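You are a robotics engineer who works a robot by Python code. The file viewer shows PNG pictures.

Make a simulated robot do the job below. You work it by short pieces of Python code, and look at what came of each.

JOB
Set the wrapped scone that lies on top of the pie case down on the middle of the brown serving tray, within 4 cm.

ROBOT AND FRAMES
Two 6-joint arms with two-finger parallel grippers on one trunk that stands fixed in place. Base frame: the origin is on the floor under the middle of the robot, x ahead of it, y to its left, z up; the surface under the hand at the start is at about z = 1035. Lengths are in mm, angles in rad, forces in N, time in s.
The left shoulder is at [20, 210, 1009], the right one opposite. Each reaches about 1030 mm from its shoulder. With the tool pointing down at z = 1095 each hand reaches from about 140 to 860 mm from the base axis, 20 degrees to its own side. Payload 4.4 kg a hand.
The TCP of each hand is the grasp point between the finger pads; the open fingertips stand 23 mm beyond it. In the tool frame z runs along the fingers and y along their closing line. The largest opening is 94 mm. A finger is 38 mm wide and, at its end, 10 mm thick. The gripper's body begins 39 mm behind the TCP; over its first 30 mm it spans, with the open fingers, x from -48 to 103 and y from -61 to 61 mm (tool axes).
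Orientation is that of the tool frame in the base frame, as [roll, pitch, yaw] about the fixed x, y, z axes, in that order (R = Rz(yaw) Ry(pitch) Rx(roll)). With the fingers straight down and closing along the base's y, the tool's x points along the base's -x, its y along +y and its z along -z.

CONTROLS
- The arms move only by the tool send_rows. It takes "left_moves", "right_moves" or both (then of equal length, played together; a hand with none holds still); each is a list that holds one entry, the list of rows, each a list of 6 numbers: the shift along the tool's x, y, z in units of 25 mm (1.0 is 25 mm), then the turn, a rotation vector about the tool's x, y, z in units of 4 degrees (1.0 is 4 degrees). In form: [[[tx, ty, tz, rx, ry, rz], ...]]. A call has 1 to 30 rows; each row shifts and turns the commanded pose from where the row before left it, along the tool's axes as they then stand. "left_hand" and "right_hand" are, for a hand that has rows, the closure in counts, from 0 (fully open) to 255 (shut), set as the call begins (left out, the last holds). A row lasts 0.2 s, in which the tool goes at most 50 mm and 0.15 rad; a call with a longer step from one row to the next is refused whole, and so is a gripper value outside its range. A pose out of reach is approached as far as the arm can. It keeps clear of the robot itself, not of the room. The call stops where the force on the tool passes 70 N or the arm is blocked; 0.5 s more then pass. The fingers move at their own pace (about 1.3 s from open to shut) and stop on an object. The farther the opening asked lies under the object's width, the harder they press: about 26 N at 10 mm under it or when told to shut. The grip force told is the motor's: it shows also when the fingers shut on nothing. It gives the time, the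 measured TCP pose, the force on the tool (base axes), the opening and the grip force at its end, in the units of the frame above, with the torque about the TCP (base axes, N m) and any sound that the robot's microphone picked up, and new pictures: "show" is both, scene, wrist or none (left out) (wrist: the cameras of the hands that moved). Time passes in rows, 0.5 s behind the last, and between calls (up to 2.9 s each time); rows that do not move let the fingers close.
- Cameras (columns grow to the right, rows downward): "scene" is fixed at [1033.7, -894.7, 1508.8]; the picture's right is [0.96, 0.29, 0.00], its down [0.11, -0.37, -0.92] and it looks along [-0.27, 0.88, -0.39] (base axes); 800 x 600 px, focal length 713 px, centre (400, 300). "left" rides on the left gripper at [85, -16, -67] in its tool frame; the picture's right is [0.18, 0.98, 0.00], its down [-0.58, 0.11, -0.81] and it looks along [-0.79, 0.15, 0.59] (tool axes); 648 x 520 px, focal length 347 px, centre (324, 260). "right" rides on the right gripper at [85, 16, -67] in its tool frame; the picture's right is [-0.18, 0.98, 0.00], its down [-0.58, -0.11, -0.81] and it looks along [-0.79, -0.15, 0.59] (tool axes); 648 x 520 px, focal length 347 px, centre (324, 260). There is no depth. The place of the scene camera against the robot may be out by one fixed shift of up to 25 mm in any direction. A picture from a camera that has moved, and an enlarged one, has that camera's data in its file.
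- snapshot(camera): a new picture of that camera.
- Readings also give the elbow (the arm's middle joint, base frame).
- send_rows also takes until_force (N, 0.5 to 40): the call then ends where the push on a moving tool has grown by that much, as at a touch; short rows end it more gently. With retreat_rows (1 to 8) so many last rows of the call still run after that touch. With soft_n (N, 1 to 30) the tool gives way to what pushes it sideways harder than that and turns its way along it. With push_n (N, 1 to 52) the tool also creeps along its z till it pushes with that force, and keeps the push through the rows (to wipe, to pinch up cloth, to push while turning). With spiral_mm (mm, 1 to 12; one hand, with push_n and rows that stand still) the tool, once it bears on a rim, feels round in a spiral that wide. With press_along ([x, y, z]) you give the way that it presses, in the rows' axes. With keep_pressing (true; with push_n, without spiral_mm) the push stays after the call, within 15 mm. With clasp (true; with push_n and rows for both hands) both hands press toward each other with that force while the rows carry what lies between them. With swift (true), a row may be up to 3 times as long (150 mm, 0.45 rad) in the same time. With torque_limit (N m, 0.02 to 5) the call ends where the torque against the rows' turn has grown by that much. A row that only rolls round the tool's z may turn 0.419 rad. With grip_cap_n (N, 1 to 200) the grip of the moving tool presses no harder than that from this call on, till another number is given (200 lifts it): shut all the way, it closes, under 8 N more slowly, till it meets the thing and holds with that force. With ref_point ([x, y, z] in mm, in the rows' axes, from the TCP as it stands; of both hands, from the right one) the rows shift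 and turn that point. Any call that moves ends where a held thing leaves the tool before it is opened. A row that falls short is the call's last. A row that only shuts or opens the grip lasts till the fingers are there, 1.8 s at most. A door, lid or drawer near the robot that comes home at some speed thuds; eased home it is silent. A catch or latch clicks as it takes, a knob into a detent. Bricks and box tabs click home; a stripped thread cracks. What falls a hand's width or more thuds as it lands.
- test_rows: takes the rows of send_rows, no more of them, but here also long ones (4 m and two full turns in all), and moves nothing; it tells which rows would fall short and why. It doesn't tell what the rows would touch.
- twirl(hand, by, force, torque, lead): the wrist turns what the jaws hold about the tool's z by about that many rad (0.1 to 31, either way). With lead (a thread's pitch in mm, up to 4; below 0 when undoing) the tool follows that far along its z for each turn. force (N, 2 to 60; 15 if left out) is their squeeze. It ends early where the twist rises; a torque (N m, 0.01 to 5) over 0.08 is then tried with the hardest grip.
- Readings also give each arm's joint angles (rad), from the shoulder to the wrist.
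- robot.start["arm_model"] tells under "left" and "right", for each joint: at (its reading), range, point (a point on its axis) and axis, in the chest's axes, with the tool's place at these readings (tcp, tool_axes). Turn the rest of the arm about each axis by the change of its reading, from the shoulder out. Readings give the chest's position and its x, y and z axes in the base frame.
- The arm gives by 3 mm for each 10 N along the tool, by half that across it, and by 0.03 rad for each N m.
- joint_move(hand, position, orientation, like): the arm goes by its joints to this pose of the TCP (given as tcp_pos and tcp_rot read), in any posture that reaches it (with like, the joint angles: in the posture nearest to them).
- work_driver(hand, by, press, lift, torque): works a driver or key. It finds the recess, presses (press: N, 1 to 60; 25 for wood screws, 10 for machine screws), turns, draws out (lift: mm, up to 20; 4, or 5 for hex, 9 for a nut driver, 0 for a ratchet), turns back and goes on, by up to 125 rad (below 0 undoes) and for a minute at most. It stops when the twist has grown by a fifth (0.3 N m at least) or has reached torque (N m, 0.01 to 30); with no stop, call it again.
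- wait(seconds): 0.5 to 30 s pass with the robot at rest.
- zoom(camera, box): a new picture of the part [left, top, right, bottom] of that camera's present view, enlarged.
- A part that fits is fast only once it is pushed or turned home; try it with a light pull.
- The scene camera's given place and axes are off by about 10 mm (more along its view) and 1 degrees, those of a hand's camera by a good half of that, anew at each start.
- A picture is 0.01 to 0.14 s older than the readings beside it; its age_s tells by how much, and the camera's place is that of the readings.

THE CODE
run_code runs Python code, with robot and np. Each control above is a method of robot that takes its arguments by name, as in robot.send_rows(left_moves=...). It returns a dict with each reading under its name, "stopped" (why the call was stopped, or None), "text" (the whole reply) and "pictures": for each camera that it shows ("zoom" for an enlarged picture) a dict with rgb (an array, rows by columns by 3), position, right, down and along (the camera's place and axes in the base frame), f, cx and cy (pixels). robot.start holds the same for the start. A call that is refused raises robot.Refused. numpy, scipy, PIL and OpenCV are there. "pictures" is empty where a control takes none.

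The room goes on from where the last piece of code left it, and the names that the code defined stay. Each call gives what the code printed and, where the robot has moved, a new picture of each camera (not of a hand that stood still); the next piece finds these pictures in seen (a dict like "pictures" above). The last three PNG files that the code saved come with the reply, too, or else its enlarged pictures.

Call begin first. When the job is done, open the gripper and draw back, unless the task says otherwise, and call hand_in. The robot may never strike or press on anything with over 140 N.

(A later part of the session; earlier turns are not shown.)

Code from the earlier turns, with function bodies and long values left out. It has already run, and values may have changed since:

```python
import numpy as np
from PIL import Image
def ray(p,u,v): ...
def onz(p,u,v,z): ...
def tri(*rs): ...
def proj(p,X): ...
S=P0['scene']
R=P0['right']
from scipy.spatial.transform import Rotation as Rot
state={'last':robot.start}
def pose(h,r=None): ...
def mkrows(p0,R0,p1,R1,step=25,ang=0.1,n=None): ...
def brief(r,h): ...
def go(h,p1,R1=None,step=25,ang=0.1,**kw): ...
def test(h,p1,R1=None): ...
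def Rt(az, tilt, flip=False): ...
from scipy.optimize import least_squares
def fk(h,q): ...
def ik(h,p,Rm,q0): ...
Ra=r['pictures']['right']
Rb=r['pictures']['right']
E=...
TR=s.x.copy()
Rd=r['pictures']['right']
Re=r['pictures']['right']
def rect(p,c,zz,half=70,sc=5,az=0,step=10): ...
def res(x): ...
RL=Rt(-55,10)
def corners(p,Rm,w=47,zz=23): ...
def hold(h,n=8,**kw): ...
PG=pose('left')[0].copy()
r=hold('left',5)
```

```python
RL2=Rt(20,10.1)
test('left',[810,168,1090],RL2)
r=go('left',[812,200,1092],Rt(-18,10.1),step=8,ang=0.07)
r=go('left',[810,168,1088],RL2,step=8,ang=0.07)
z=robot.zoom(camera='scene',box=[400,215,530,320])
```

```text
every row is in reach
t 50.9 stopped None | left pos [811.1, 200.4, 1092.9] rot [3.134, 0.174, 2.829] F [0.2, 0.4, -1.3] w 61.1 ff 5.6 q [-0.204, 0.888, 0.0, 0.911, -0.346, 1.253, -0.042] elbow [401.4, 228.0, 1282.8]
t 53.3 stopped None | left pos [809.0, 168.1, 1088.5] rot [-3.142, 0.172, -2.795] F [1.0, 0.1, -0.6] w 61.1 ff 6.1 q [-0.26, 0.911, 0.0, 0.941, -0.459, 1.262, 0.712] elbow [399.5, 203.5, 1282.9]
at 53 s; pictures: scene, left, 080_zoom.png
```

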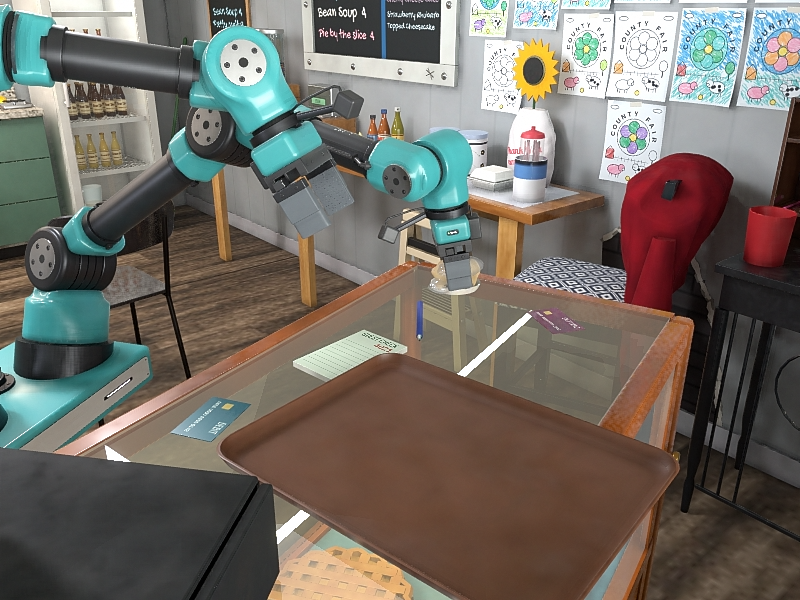

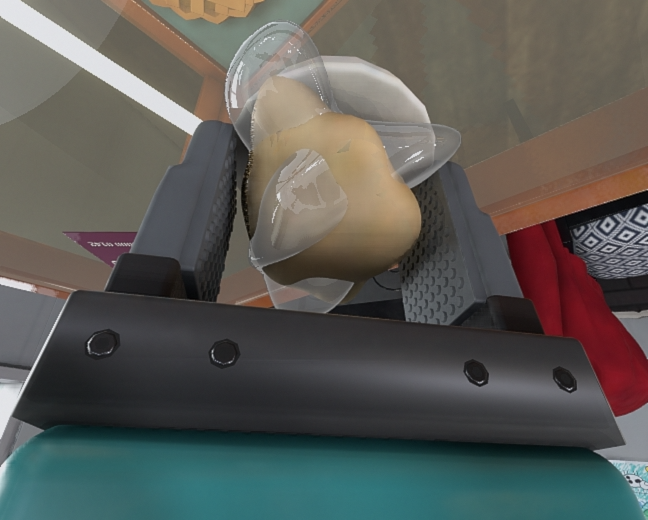

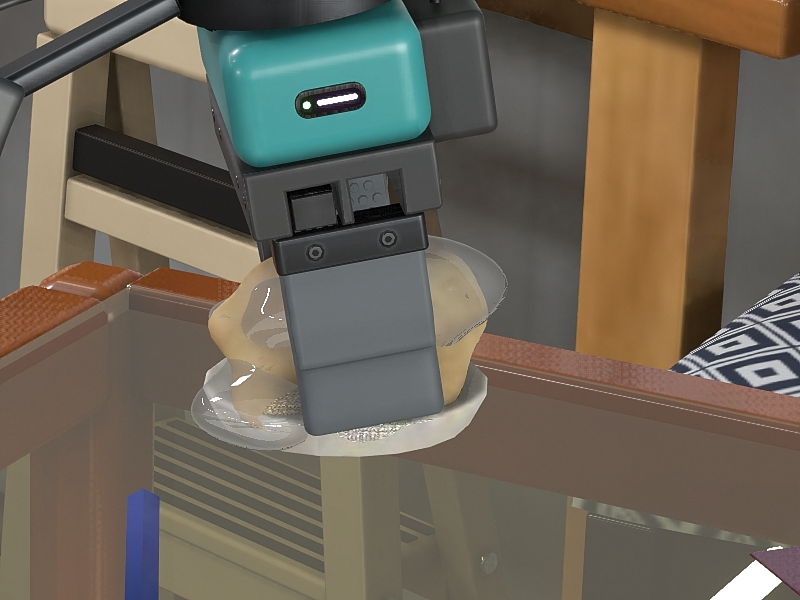

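```python
r=go('left',[809,168,1075],RL2,step=4,until_force=2.5)
r=go('left',[809,168,1069.5],RL2,step=1.2,until_force=2)
r=hold('left',5);print(r['left_mean force'])
```

```text
t 54.5 stopped None | left pos [808.9, 167.7, 1075.3] rot [3.141, 0.181, -2.787] F [-0.8, 0.0, -0.8] w 61.1 ff 6.0 q [-0.255, 0.909, 0.0, 0.983, -0.471, 1.218, 0.737] elbow [401.5, 203.6, 1280.6]
t 56.2 stopped stopped in row 5 (left hand): the force on the tool changed by as much as was asked; the commanded pose now lies on the row's line, as far along as the tool got | left pos [809.3, 168.6, 1072.0] rot [3.14, 0.172, -2.796] F [-0.2, -0.2, 0.5] w 61.1 ff 5.7 q [-0.251, 0.915, 0.0, 0.977, -0.464, 1.22, 0.723] elbow [402.6, 203.5, 1280.3]
t 57.3 stopped None | left pos [809.3, 168.6, 1072.0] rot [3.14, 0.172, -2.796] F [-0.1, 0.1, -1.0] w 61.1 ff 6.3 q [-0.251, 0.915, 0.0, 0.977, -0.464, 1.22, 0.723] elbow [402.6, 203.5, 1280.3]
[-0.26, 0.1, -0.11]
at 57 s; pictures: scene, left
```

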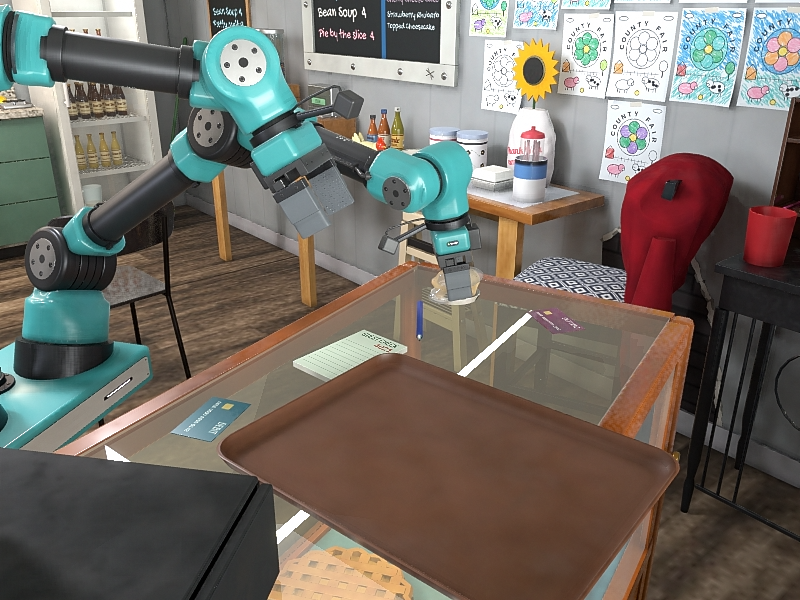

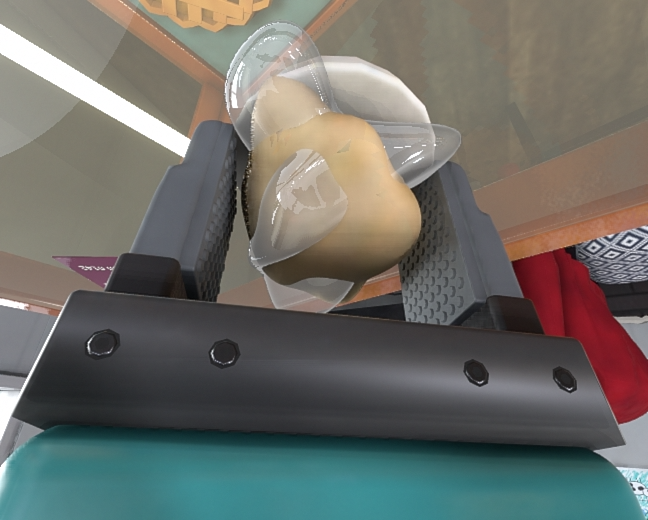

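```python
r=hold('left',8,left_hand=0,show='wrist');Li=r['pictures']['left']
Image.fromarray(Li['rgb']).save('Li.png')
if r['left_width']>90:
    p,Rm=pose('left')
    r=go('left',p-65*Rm[:,2],Rm,step=8)
    r=go('left',[730,300,1200],Rt(-30,10))
    r=go('left',[700,425,1195],Rt(-75,20))
z=robot.zoom(camera='scene',box=[400,215,530,320]);Zs6=z['pictures']['zoom']
Image.fromarray(Zs6['rgb']).save('Zs6.png')
```

```text
t 59.5 stopped None | left pos [809.3, 168.6, 1072.0] rot [3.14, 0.172, -2.796] F [0.3, -0.2, 0.3] w 93.9 ff 0.0 q [-0.251, 0.915, 0.0, 0.979, -0.464, 1.22, 0.723] elbow [402.6, 203.5, 1280.3]
t 61.8 stopped None | left pos [798.5, 163.4, 1133.5] rot [3.14, 0.172, -2.796] F [-0.8, 0.3, 0.8] w 93.9 ff 0.1 q [-0.288, 0.878, 0.0, 0.894, -0.449, 1.344, 0.702] elbow [392.2, 197.6, 1297.8]
t 64.0 stopped None | left pos [729.5, 301.1, 1200.7] rot [-3.139, 0.183, 2.617] F [0.3, 0.1, 0.0] w 93.9 ff 0.1 q [-0.134, 0.618, 0.0, 1.051, -0.278, 1.356, -0.374] elbow [320.1, 294.9, 1358.6]
t 66.4 stopped None | left pos [700.9, 424.1, 1194.9] rot [3.141, 0.347, 1.835] F [1.0, 0.3, -0.2] w 93.9 ff 0.1 q [0.096, 0.63, 0.0, 0.86, -0.007, 1.562, -1.419] elbow [323.3, 359.4, 1331.2]
at 66 s; pictures: scene, left, Li.png, Zs6.png
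```

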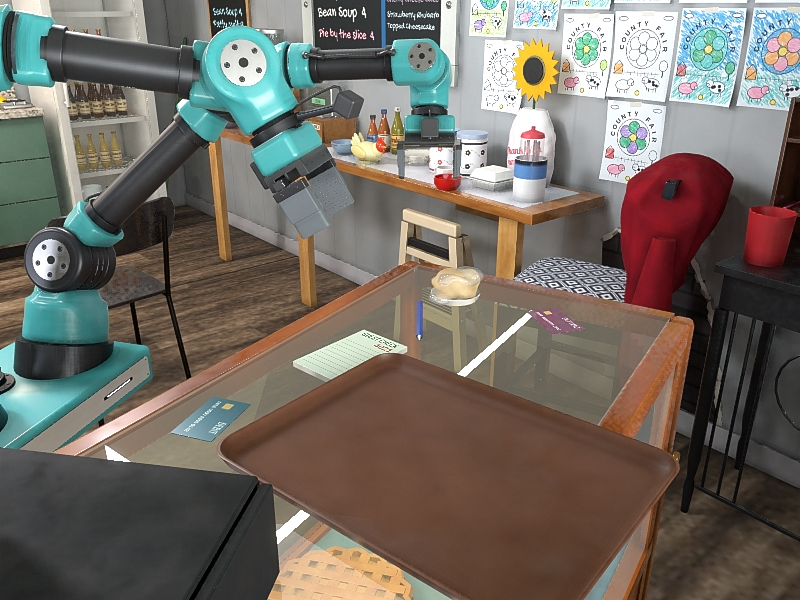

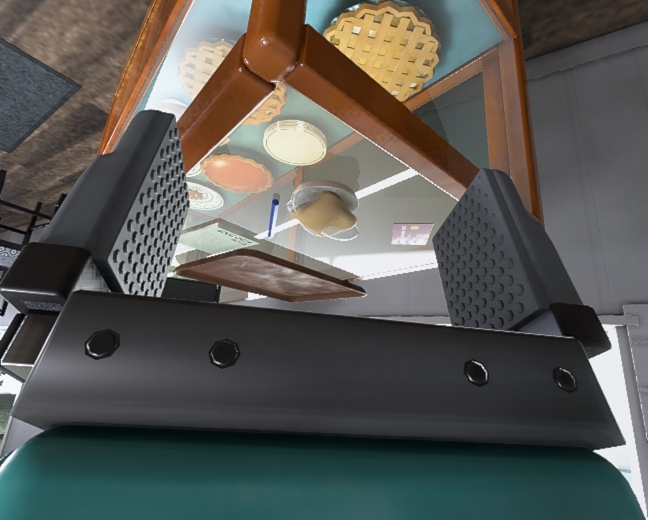

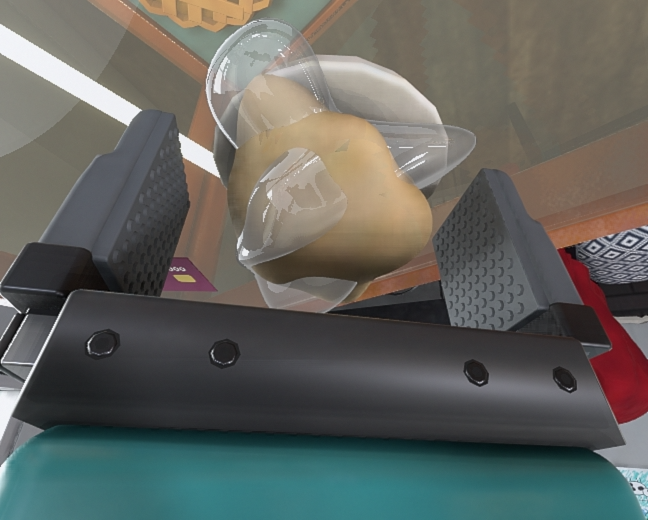

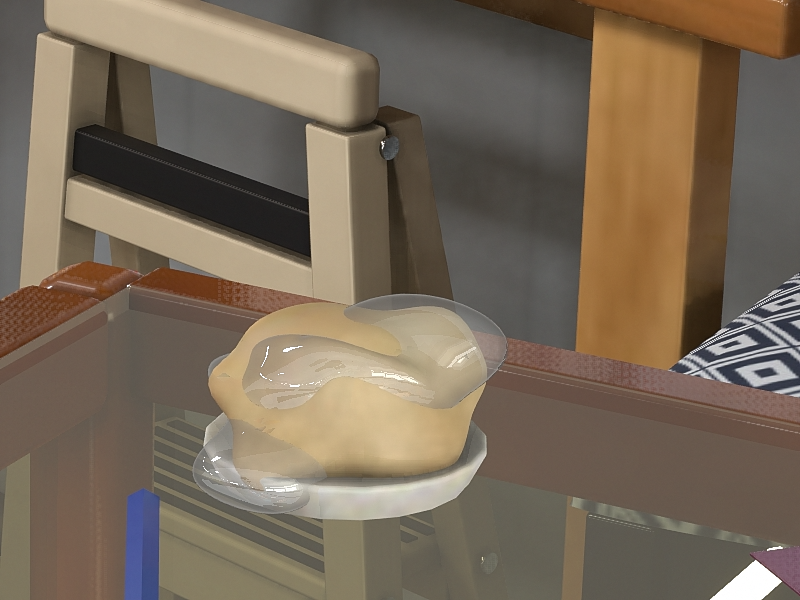

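```python
TILT=29
RG=Rt(20,TILT,True);GR=np.array([804.,168.7,1073.])
RP=Rt(-10,TILT,True);PR=np.array([898.,-292.,1076.])
q0=state['last']['right_joint angles']
for nm,p_,R_ in [('grasp',GR,RG),('lift',GR+[0,0,55],RG),('place',PR,RP),('above',PR+[0,0,55],RP)]:
    q,e=ik('right',p_,R_,[-0.3,1,0,0.8,-0.5,1,-2.7]);print(nm,np.round(q,2).tolist(),round(e,1))
r=go('right',[775,160,1185],Rt(20,36,True),show='wrist');Rf=r['pictures']['right']
z=robot.zoom(camera='right',box=[215,20,465,220]);Zg=z['pictures']['zoom']
Image.fromarray(rect(Zg,[810,171],1060,az=20)).save('top.png')
```

```text
grasp [-0.6, 1.12, 0.0, 0.87, -0.5, 0.9, -2.71] 0.0
lift [-0.62, 1.13, 0.0, 0.69, -0.46, 1.05, -2.78] 0.0
place [-0.09, 0.99, 0.0, 0.76, -0.54, 0.96, -2.75] 0.0
above [-0.12, 1.03, 0.0, 0.53, -0.5, 1.14, -2.83] 0.0
t 69.2 stopped None | right pos [775.5, 160.6, 1183.6] rot [3.14, -0.63, 0.346] F [0.5, -0.1, 0.2] w 94.0 ff 0.1 q [-0.651, 0.951, 0.0, 0.97, -0.564, 0.869, -2.649] elbow [342.2, -61.1, 1315.8]
at 69 s; pictures: scene, right, top.png
```

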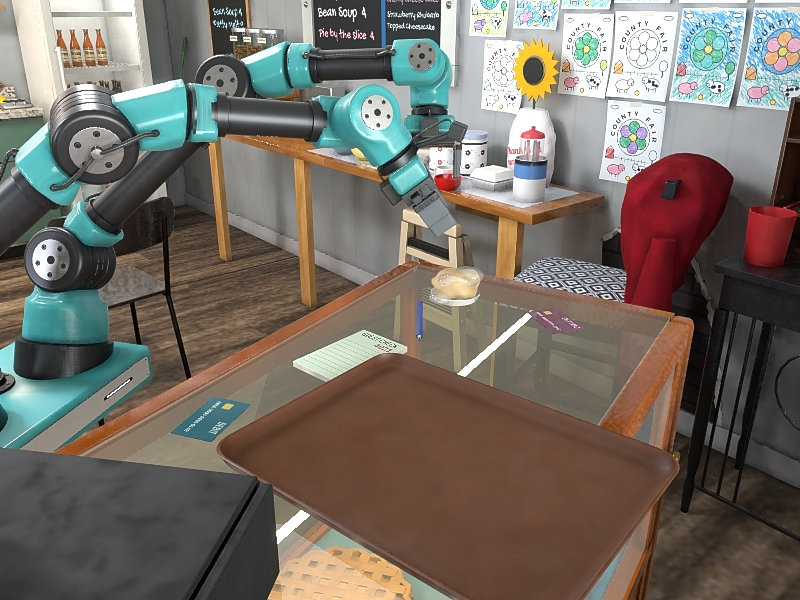

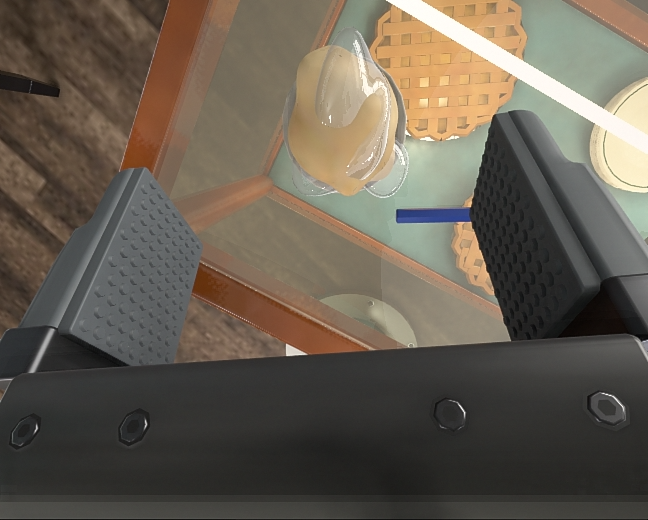

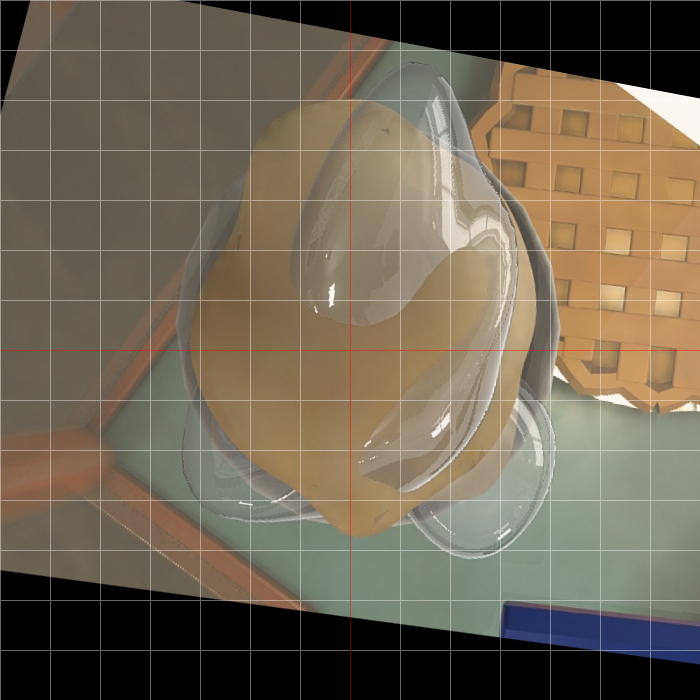

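```python
GR=np.array([806.,167.5,1073.])
H=GR-68*RG[:,2];print(H)
r=go('right',H,RG,step=12)
z=robot.zoom(camera='scene',box=[400,215,530,320]);Zs7=z['pictures']['zoom']
```

```text
[ 775.   156.2 1132.5]
t 70.5 stopped None | right pos [774.6, 155.4, 1132.3] rot [-3.134, -0.501, 0.346] F [0.2, 0.7, -0.2] w 94.0 ff 0.1 q [-0.627, 1.0, 0.0, 0.955, -0.485, 0.937, -2.707] elbow [358.2, -54.2, 1296.8]
at 71 s; pictures: scene, right, 096_zoom.png
```

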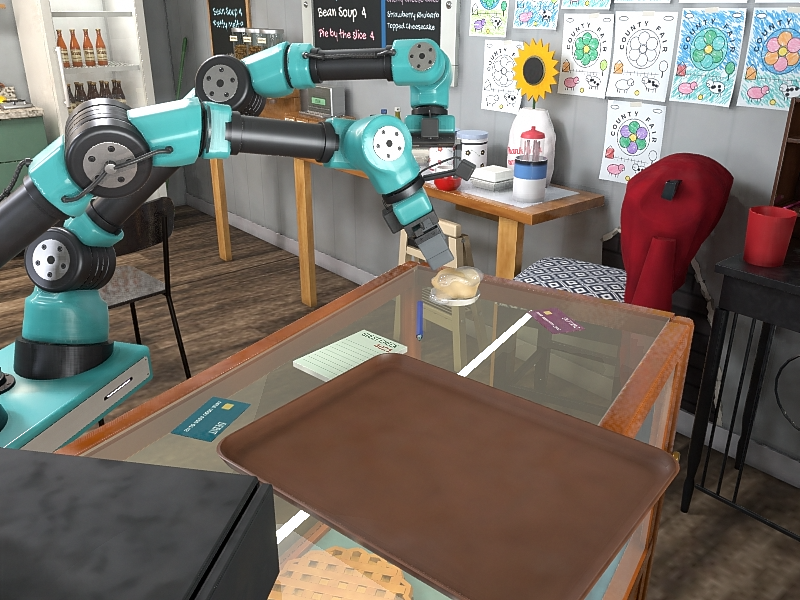

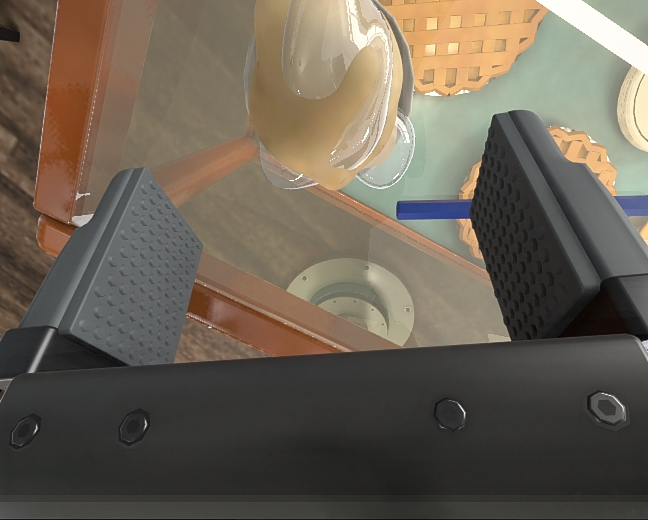

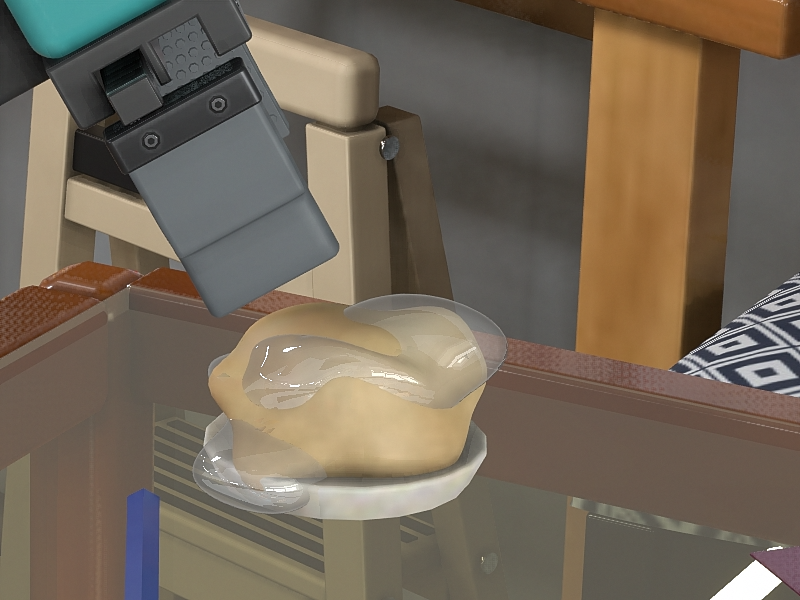

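```python
r=go('right',GR,RG,step=6,until_force=3)
z=robot.zoom(camera='scene',box=[400,215,530,320]);Zs8=z['pictures']['zoom']
z=robot.zoom(camera='left',box=[260,150,390,260])
```

```text
t 73.7 stopped None | right pos [806.3, 167.4, 1073.4] rot [3.141, -0.507, 0.351] F [0.7, -0.4, 0.8] w 94.0 ff 0.0 q [-0.593, 1.124, 0.0, 0.85, -0.494, 0.906, -2.724] elbow [385.9, -34.2, 1246.2]
at 74 s; pictures: scene, right, 099_zoom.png, 100_zoom.png
```

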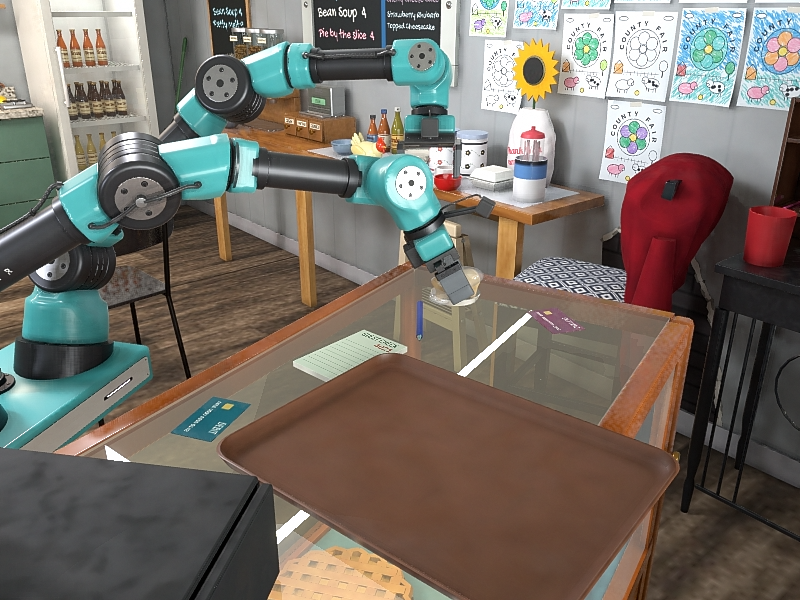

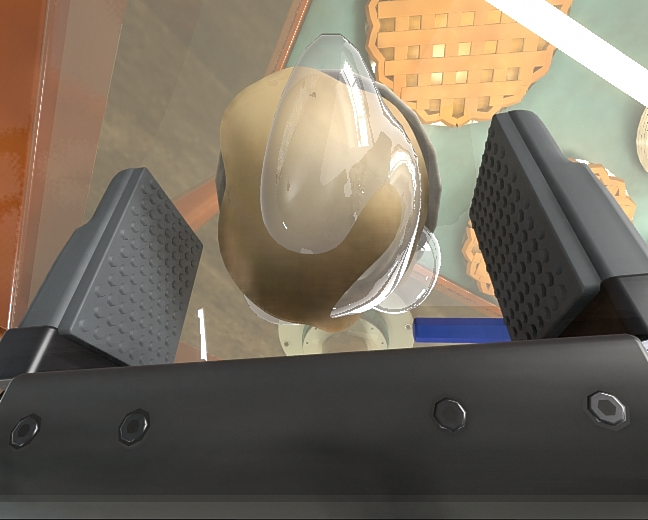

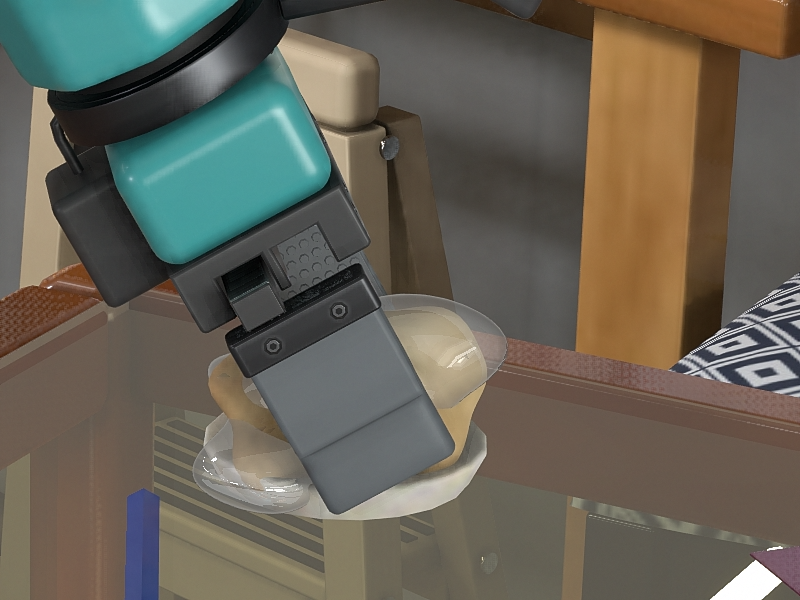

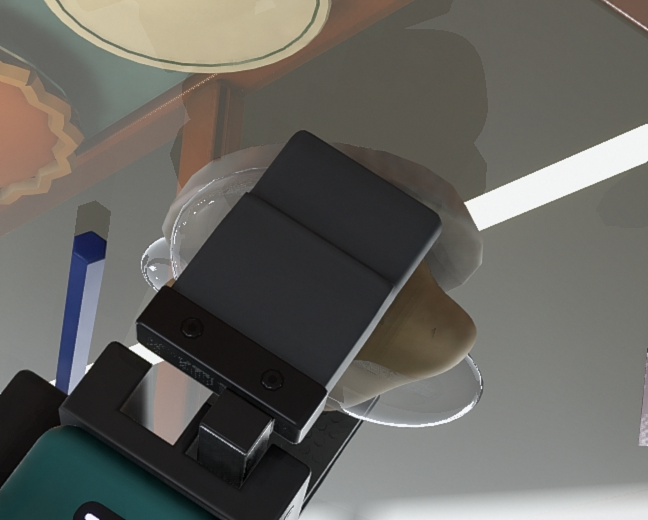

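```python
r=hold('right',12,right_hand=255,grip_cap_n=4)
r=hold('right',4);print(r['right_mean force'])
PG=pose('right')[0].copy()
if r['right_finger_force']>2 and r['right_width']>50:
    r=go('right',PG+[0,0,15],RG,step=3)
    r=hold('right',5);print(r['right_mean force'])
z=robot.zoom(camera='scene',box=[400,215,530,320]);Zs9=z['pictures']['zoom']
```

```text
t 77.8 stopped None | right pos [806.2, 167.8, 1073.2] rot [3.136, -0.505, 0.354] F [-0.9, 0.3, 0.3] w 65.3 ff 2.4 q [-0.595, 1.126, 0.0, 0.85, -0.499, 0.908, -2.723] elbow [385.9, -34.2, 1246.2]
t 78.7 stopped None | right pos [806.2, 167.8, 1073.2] rot [3.136, -0.505, 0.354] F [0.3, -0.1, -0.1] w 65.3 ff 1.9 q [-0.595, 1.126, 0.0, 0.85, -0.499, 0.908, -2.723] elbow [385.9, -34.2, 1246.2]
[0.04, -0.12, 0.0]
at 79 s; pictures: scene, right, 104_zoom.png
```

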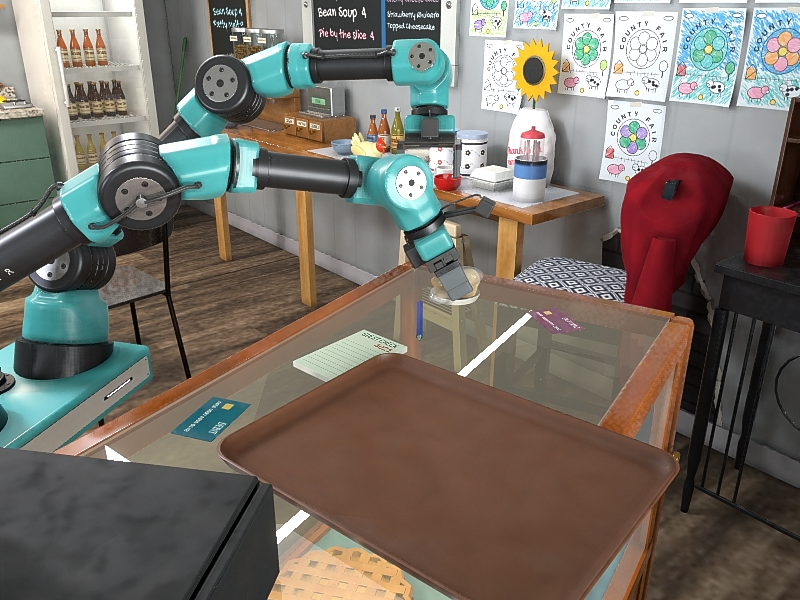

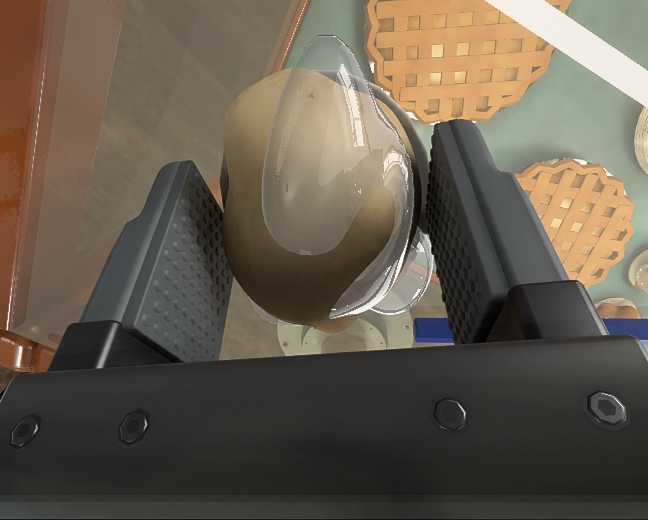

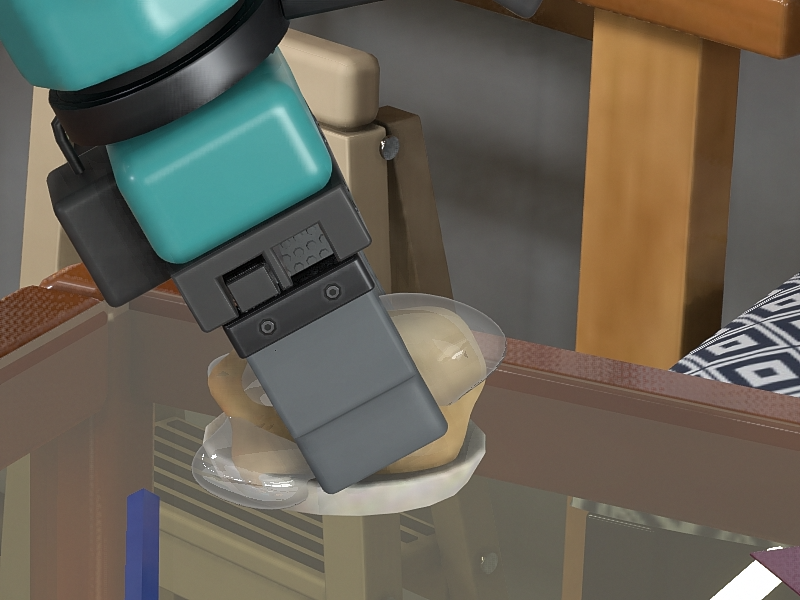

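```python
r=hold('right',8,right_hand=255,grip_cap_n=6)
r=hold('right',3)
if r['right_finger_force']>3 and r['right_width']>50:
    r=go('right',PG+[0,0,15],RG,step=3)
    r=hold('right',5);print(r['right_mean force'])
z=robot.zoom(camera='scene',box=[400,215,530,320]);Zs9=z['pictures']['zoom']
```

```text
t 80.4 stopped None | right pos [806.4, 167.7, 1073.2] rot [3.137, -0.505, 0.353] F [0.3, 0.1, 0.4] w 63.2 ff 5.2 q [-0.595, 1.126, 0.0, 0.846, -0.497, 0.908, -2.724] elbow [385.9, -34.2, 1246.2]
t 81.4 stopped None | right pos [806.5, 167.8, 1073.6] rot [3.137, -0.505, 0.353] F [0.7, -0.2, 0.2] w 62.4 ff 4.4 q [-0.595, 1.126, 0.0, 0.845, -0.497, 0.909, -2.724] elbow [381.0, -33.7, 1246.1]
t 82.7 stopped None | right pos [805.3, 167.8, 1089.7] rot [3.137, -0.505, 0.353] F [-0.2, -0.2, -0.4] w 62.4 ff 3.9 q [-0.602, 1.122, 0.0, 0.812, -0.485, 0.946, -2.74] elbow [383.9, -31.1, 1247.7]
t 83.8 stopped None | right pos [805.5, 167.7, 1089.4] rot [3.137, -0.505, 0.353] F [0.2, -0.5, -0.7] w 62.4 ff 4.2 q [-0.6, 1.124, 0.0, 0.812, -0.485, 0.944, -2.74] elbow [383.9, -31.1, 1247.7]
[-0.17, -0.09, -0.63]
at 84 s; pictures: scene, right, 110_zoom.png
```

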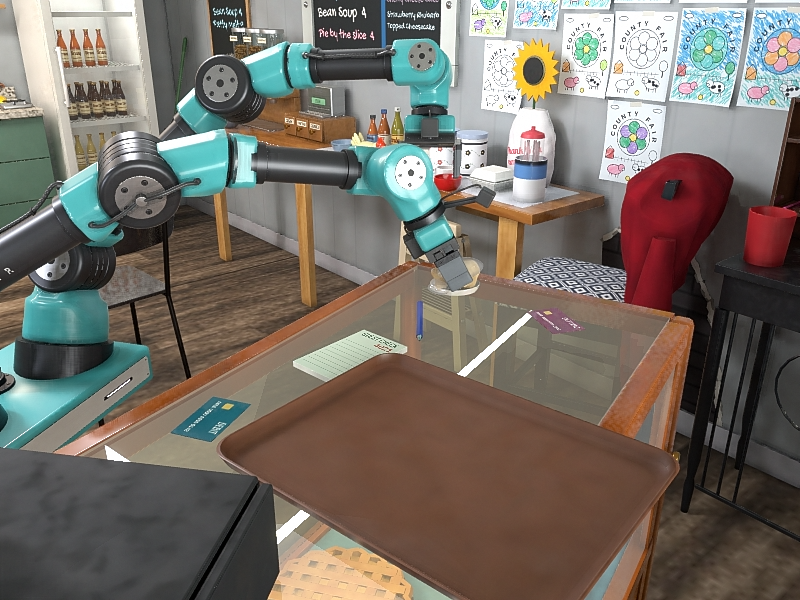

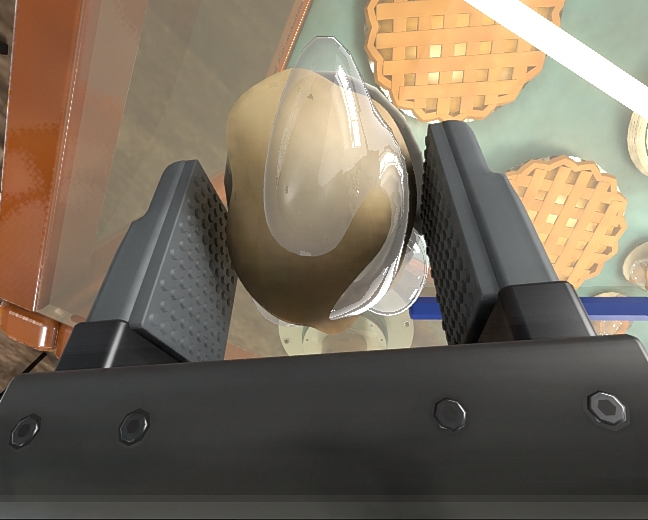

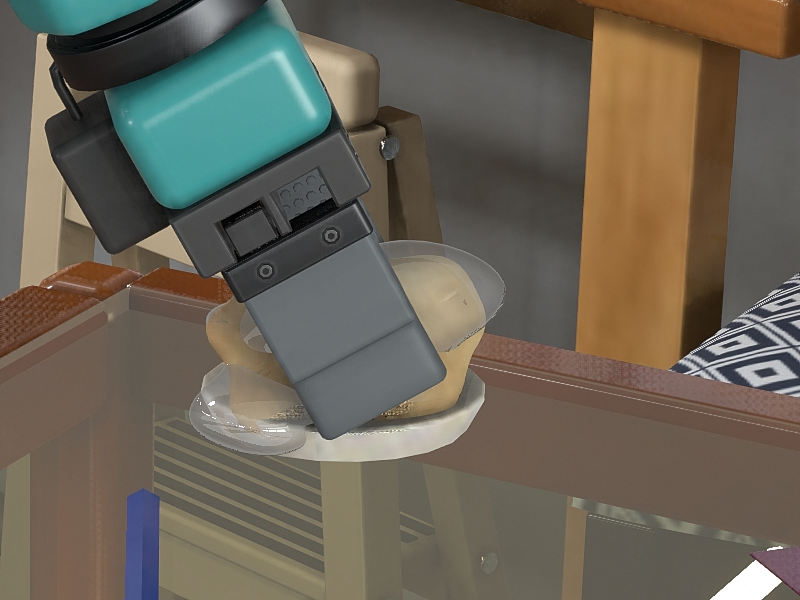

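```python
def corr(p,x):
    B=np.stack([p['right'],p['down'],p['along']],1);B2=B@Rot.from_rotvec(x[:3]).as_matrix()
    return {**p,'position':p['position']+B@x[3:6],'right':B2[:,0],'down':B2[:,1],'along':B2[:,2]}
Rh=seen['right']
flat=[([(R,406,60),(Rb,382.5,314.5)],1035.5),([(Ra,620,132),(Rb,6,153)],1035.5),([(Rd,411.5,132),(Re,416.5,226),(Rf,396.5,216)],1039)]
def res(x):
    cx,cy,z,a,hl,hw=x[:6];m=x[6:];ex=np.array([np.cos(a),np.sin(a)]);ey=np.array([-ex[1],ex[0]]);o=[]
    for k,pts in E.items():
        for p,u,v in pts:
            d=onz(corr(p,m),u,v,z)[:2]-[cx,cy]
            o.append({'near':d@ex+hl,'far':d@ex-hl,'left':d@ey-hw,'right':d@ey+hw}[k]/3)
    for obs,zz in flat:
        X=np.array([onz(corr(p,m),u,v,zz)[:2] for p,u,v in obs]);o+=list(((X-X.mean(0))/3).ravel())
    return np.r_[o,m[:3]/0.01,m[3:]/4]
s=least_squares(res,np.r_[TR,np.zeros(6)],loss='soft_l1',x_scale=[1,1,1,.01,1,1,.01,.01,.01,1,1,1]);print(s.x[:6],np.degrees(s.x[3]),np.degrees(s.x[6:9]),s.x[9:]);print(res(s.x))
TR2=s.x[:6].copy();MR=s.x[6:].copy()
print('register top corner',tri(ray(corr(R,MR),255,257),ray(corr(Ra,MR),173,190),ray(corr(Rb,MR),558,112)))
for zz in (1140,1170):print([onz(corr(R,MR),u,v,zz) for u,v in ((255,257),(150,135),(30,10))])
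```

```text
[ 897.8 -294.  1051.6   -0.4  202.2  151.2] -22.812252237503813 [-0.1  0.7 -0.3] [ 0.3  2.9 10. ]
[-0.1 -0.4 -0.4  0.   0.3  0.5  0.1 -0.1  1.  -1.1 -0.1 -0.3 -0.5  0.4
  0.4 -0.1  0.2 -0.6 -0.3 -0.1  0.1  0.6  0.5  0.3 -0.7  0.  -0.5 -0.3
 -0.7 -0.2  0.1  0.5  0.5  0.4  0.1  0.5 -0.1 -0.5 -0.3  0.5  0.3 -0.5
  0.4  0.4 -0.5 -0.2  0.  -0.2 -0.1  1.2 -0.5  0.1  0.7  2.5]
register top corner (array([ 794.2, -466.6, 1128. ]), [11.2, 12.7, 23.8])
[array([ 782.8, -471.9, 1140. ]), array([ 580.9, -492.1, 1140. ]), array([ 473.5, -511.1, 1140. ])]
[array([ 746.1, -452.8, 1170. ]), array([ 565.2, -470.9, 1170. ]), array([ 469.1, -487.9, 1170. ])]
at 84 s; pictures: none, as the robot has not moved
```

```python
PR=np.array([892.,-293.,1076.])
r=go('right',[803,160,1122],RG,step=7)
assert not r['stopped']
test('right',[850,-70,1122],Rt(5,TILT,True))
r=go('right',[850,-70,1122],Rt(5,TILT,True),step=15)
assert not r['stopped']
test('right',PR+[0,0,38],RP)
r=go('right',PR+[0,0,38],RP,step=15)
r=hold('right',4);print(r['right_mean force'])
```

```text
t 85.2 stopped None | right pos [801.4, 161.0, 1121.3] rot [-3.134, -0.507, 0.347] F [-0.1, -0.3, -0.5] w 62.4 ff 3.8 q [-0.607, 1.103, 0.0, 0.763, -0.457, 1.004, -2.772] elbow [378.9, -33.8, 1257.8]
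every row is in reach
t 88.9 stopped None | right pos [852.4, -71.5, 1122.2] rot [-3.141, -0.512, 0.088] F [-0.4, -0.2, -1.5] w 62.4 ff 4.4 q [-0.358, 0.92, 0.0, 0.972, -0.546, 0.913, -2.7] elbow [389.7, -164.7, 1292.5]
every row is in reach
t 92.6 stopped None | right pos [890.1, -293.6, 1114.9] rot [3.138, -0.508, -0.175] F [0.4, -0.8, -0.5] w 62.4 ff 3.7 q [-0.11, 0.96, 0.0, 0.724, -0.531, 1.023, -2.768] elbow [425.9, -248.3, 1242.4]
t 93.4 stopped None | right pos [890.0, -293.6, 1114.7] rot [3.138, -0.508, -0.175] F [-0.5, 1.1, -0.7] w 62.4 ff 4.5 q [-0.11, 0.96, 0.0, 0.726, -0.531, 1.023, -2.768] elbow [425.9, -248.3, 1242.4]
[-0.02, -0.1, -0.74]
at 93 s; pictures: scene, right
```

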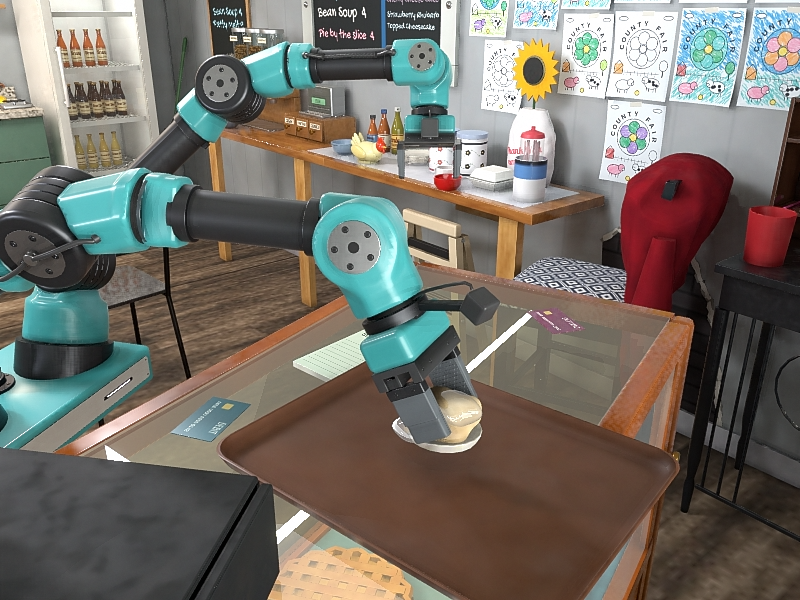

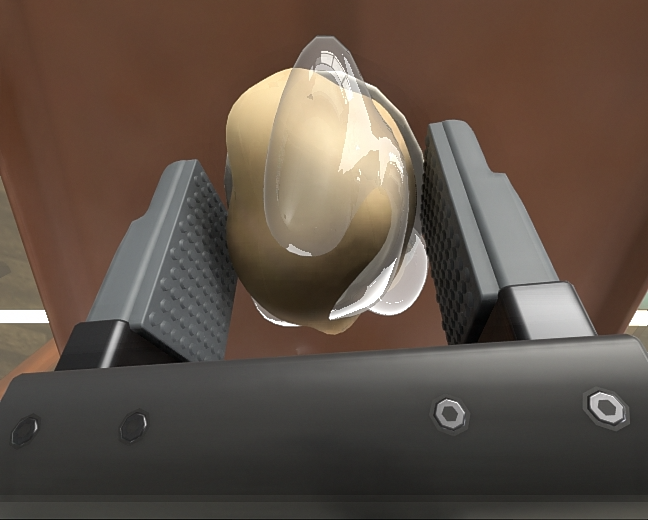

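```python
r=go('right',[892,-293,1086],RP,step=5,until_force=2.5)
if not r['stopped']:
    r=go('right',[892,-293,1073],RP,step=1.0,until_force=2)
r=hold('right',6);print(r['right_mean force'])
z=robot.zoom(camera='scene',box=[360,380,530,510])
```

```text
t 95.1 stopped None | right pos [892.0, -291.8, 1085.9] rot [-3.136, -0.504, -0.177] F [-0.3, 0.0, -1.6] w 62.4 ff 4.0 q [-0.096, 0.963, 0.0, 0.789, -0.539, 0.96, -2.742] elbow [428.6, -253.9, 1241.3]
t 97.7 stopped stopped in row 10 (right hand): the force on the tool changed by as much as was asked; the commanded pose now lies on the row's line, as far along as the tool got | right pos [891.4, -293.6, 1079.1] rot [3.137, -0.506, -0.176] F [0.1, -0.5, -0.3] w 62.4 ff 4.3 q [-0.093, 0.958, 0.0, 0.826, -0.557, 0.932, -2.724] elbow [423.7, -257.2, 1243.6]
t 98.9 stopped None | right pos [891.4, -293.6, 1079.2] rot [3.137, -0.506, -0.176] F [0.2, 1.1, 1.0] w 62.4 ff 3.8 q [-0.093, 0.958, 0.0, 0.826, -0.557, 0.932, -2.724] elbow [423.7, -257.2, 1243.6]
[0.03, -0.14, 0.24]
at 99 s; pictures: scene, right, 122_zoom.png
```

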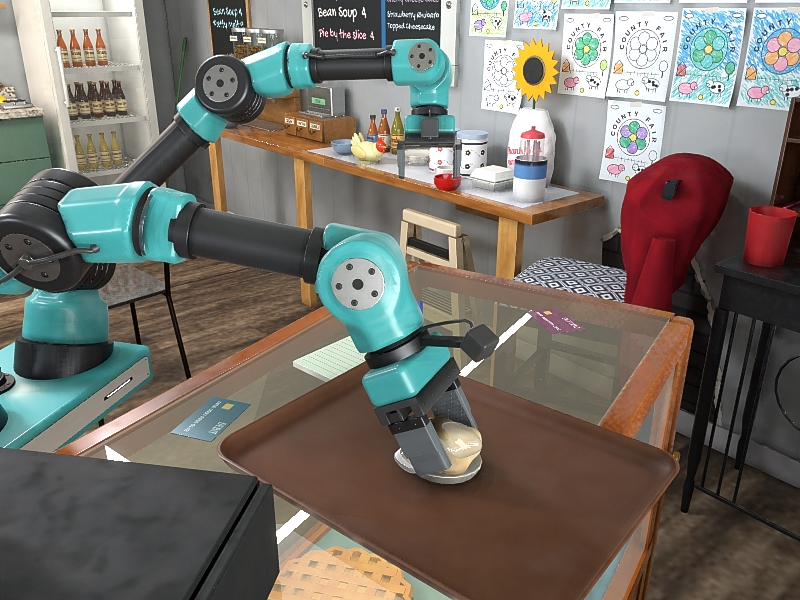

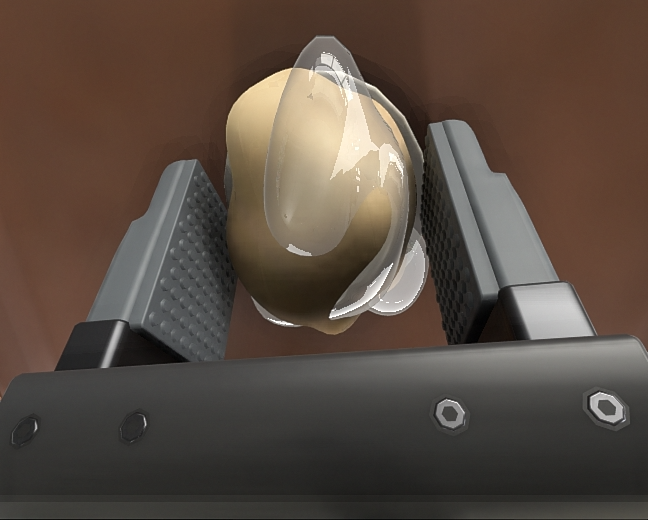

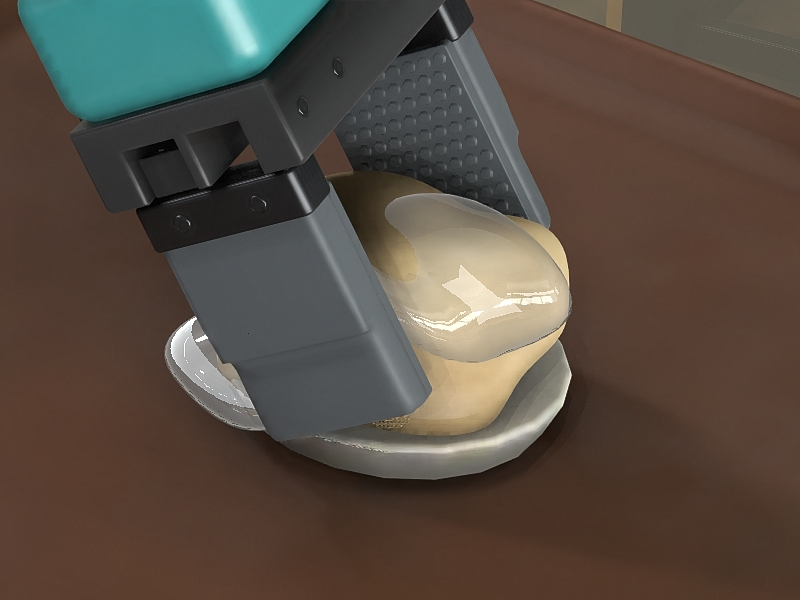

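```python
r=hold('right',12,right_hand=0)
if r['right_width']<92: r=hold('right',10,right_hand=0)
assert r['right_width']>92
p,Rm=pose('right')
r=go('right',p-80*Rm[:,2],Rm,step=8)
r=go('right',[850,-280,1400],Rt(-12,47,True),show='wrist');Rz=r['pictures']['right']
```

```text
t 101.9 stopped None | right pos [891.4, -293.6, 1079.2] rot [3.137, -0.506, -0.176] F [0.2, 0.3, -0.7] w 94.0 ff 0.1 q [-0.093, 0.958, 0.0, 0.826, -0.557, 0.932, -2.724] elbow [423.7, -257.2, 1243.6]
t 104.5 stopped None | right pos [853.9, -286.4, 1149.4] rot [3.137, -0.506, -0.176] F [-0.3, -0.6, 0.9] w 94.0 ff 0.0 q [-0.138, 0.817, 0.0, 0.944, -0.567, 0.974, -2.691] elbow [383.9, -260.9, 1300.8]
t 106.8 stopped None | right pos [849.5, -282.8, 1342.8] rot [3.14, -0.748, -0.193] F [-0.4, -0.6, 0.6] w 94.0 ff 0.1 q [-0.241, 0.911, 0.0, 0.323, -0.586, 1.251, -2.85] elbow [403.8, -209.1, 1281.2]
at 107 s; pictures: scene, right
```

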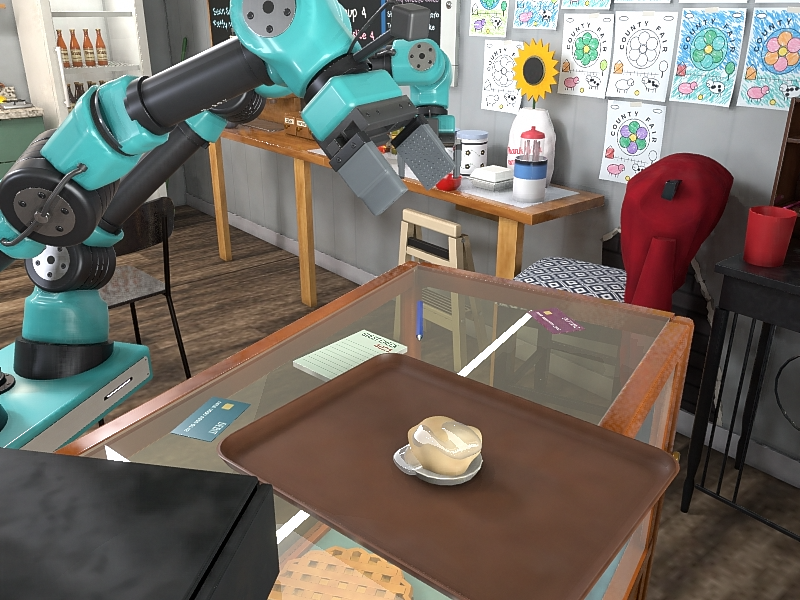

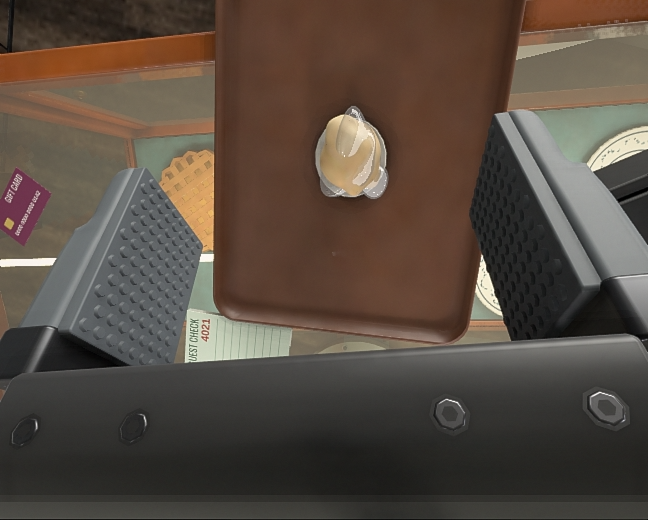

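```python
a=TR2[3];ex=np.array([np.cos(a),np.sin(a)]);ey=np.array([-ex[1],ex[0]])
Pz=corr(Rz,MR);c=onz(Pz,351,157,1052)[:2];print('scone by right cam',c,'tray',TR2[:2])
print('to near edge',(c-onz(Pz,340,333,1052)[:2])@ex,'(half length 202); to left',(onz(Pz,215,150,1052)[:2]-c)@ey,'to right',(c-onz(Pz,509,95,1052)[:2])@ey)
Sz=seen['scene'];c2=onz(Sz,443.5,462,1052)[:2]
print('scene: near',(c2-onz(Sz,300,399,1052)[:2])@ex,'far',(onz(Sz,640,528,1052)[:2]-c2)@ex,'left',(onz(Sz,540,403,1052)[:2]-c2)@ey,'right',(c2-onz(Sz,360,538,1052)[:2])@ey)
r=go('right',[680,-250,1340],Rt(-12,35,True))
robot.wait(seconds=3)
S2=robot.snapshot(camera='scene')['pictures']['scene']
im=rect(S2,c2,1052,half=260,sc=1.5,az=np.degrees(a),step=40);Image.fromarray(im).save('tray_top.png')
Image.fromarray(np.hstack([S['rgb'][240:600,150:720],S2['rgb'][240:600,150:720]])).save('before_after.png')
z=robot.zoom(camera='scene',box=[370,395,510,500]);Image.fromarray(z['pictures']['zoom']['rgb']).save('final.png')
```

```text
scone by right cam [ 897.  -295.5] tray [ 897.8 -294. ]
to near edge 202.4314155797343 (half length 202); to left 152.3639805359772 to right 151.33852589383994
scene: near 215.7670679387963 far 204.1837090735174 left 174.1122002426174 right 143.93845994073942
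t 108.8 stopped None | right pos [678.8, -247.8, 1340.5] rot [3.14, -0.617, -0.209] F [0.4, 0.2, -0.5] w 94.0 ff 0.0 q [-0.351, 0.344, 0.0, 1.389, -0.714, 1.038, -2.436] elbow [203.6, -295.8, 1431.3]
at 112 s; pictures: scene, right, tray_top.png, before_after.png, final.png
```

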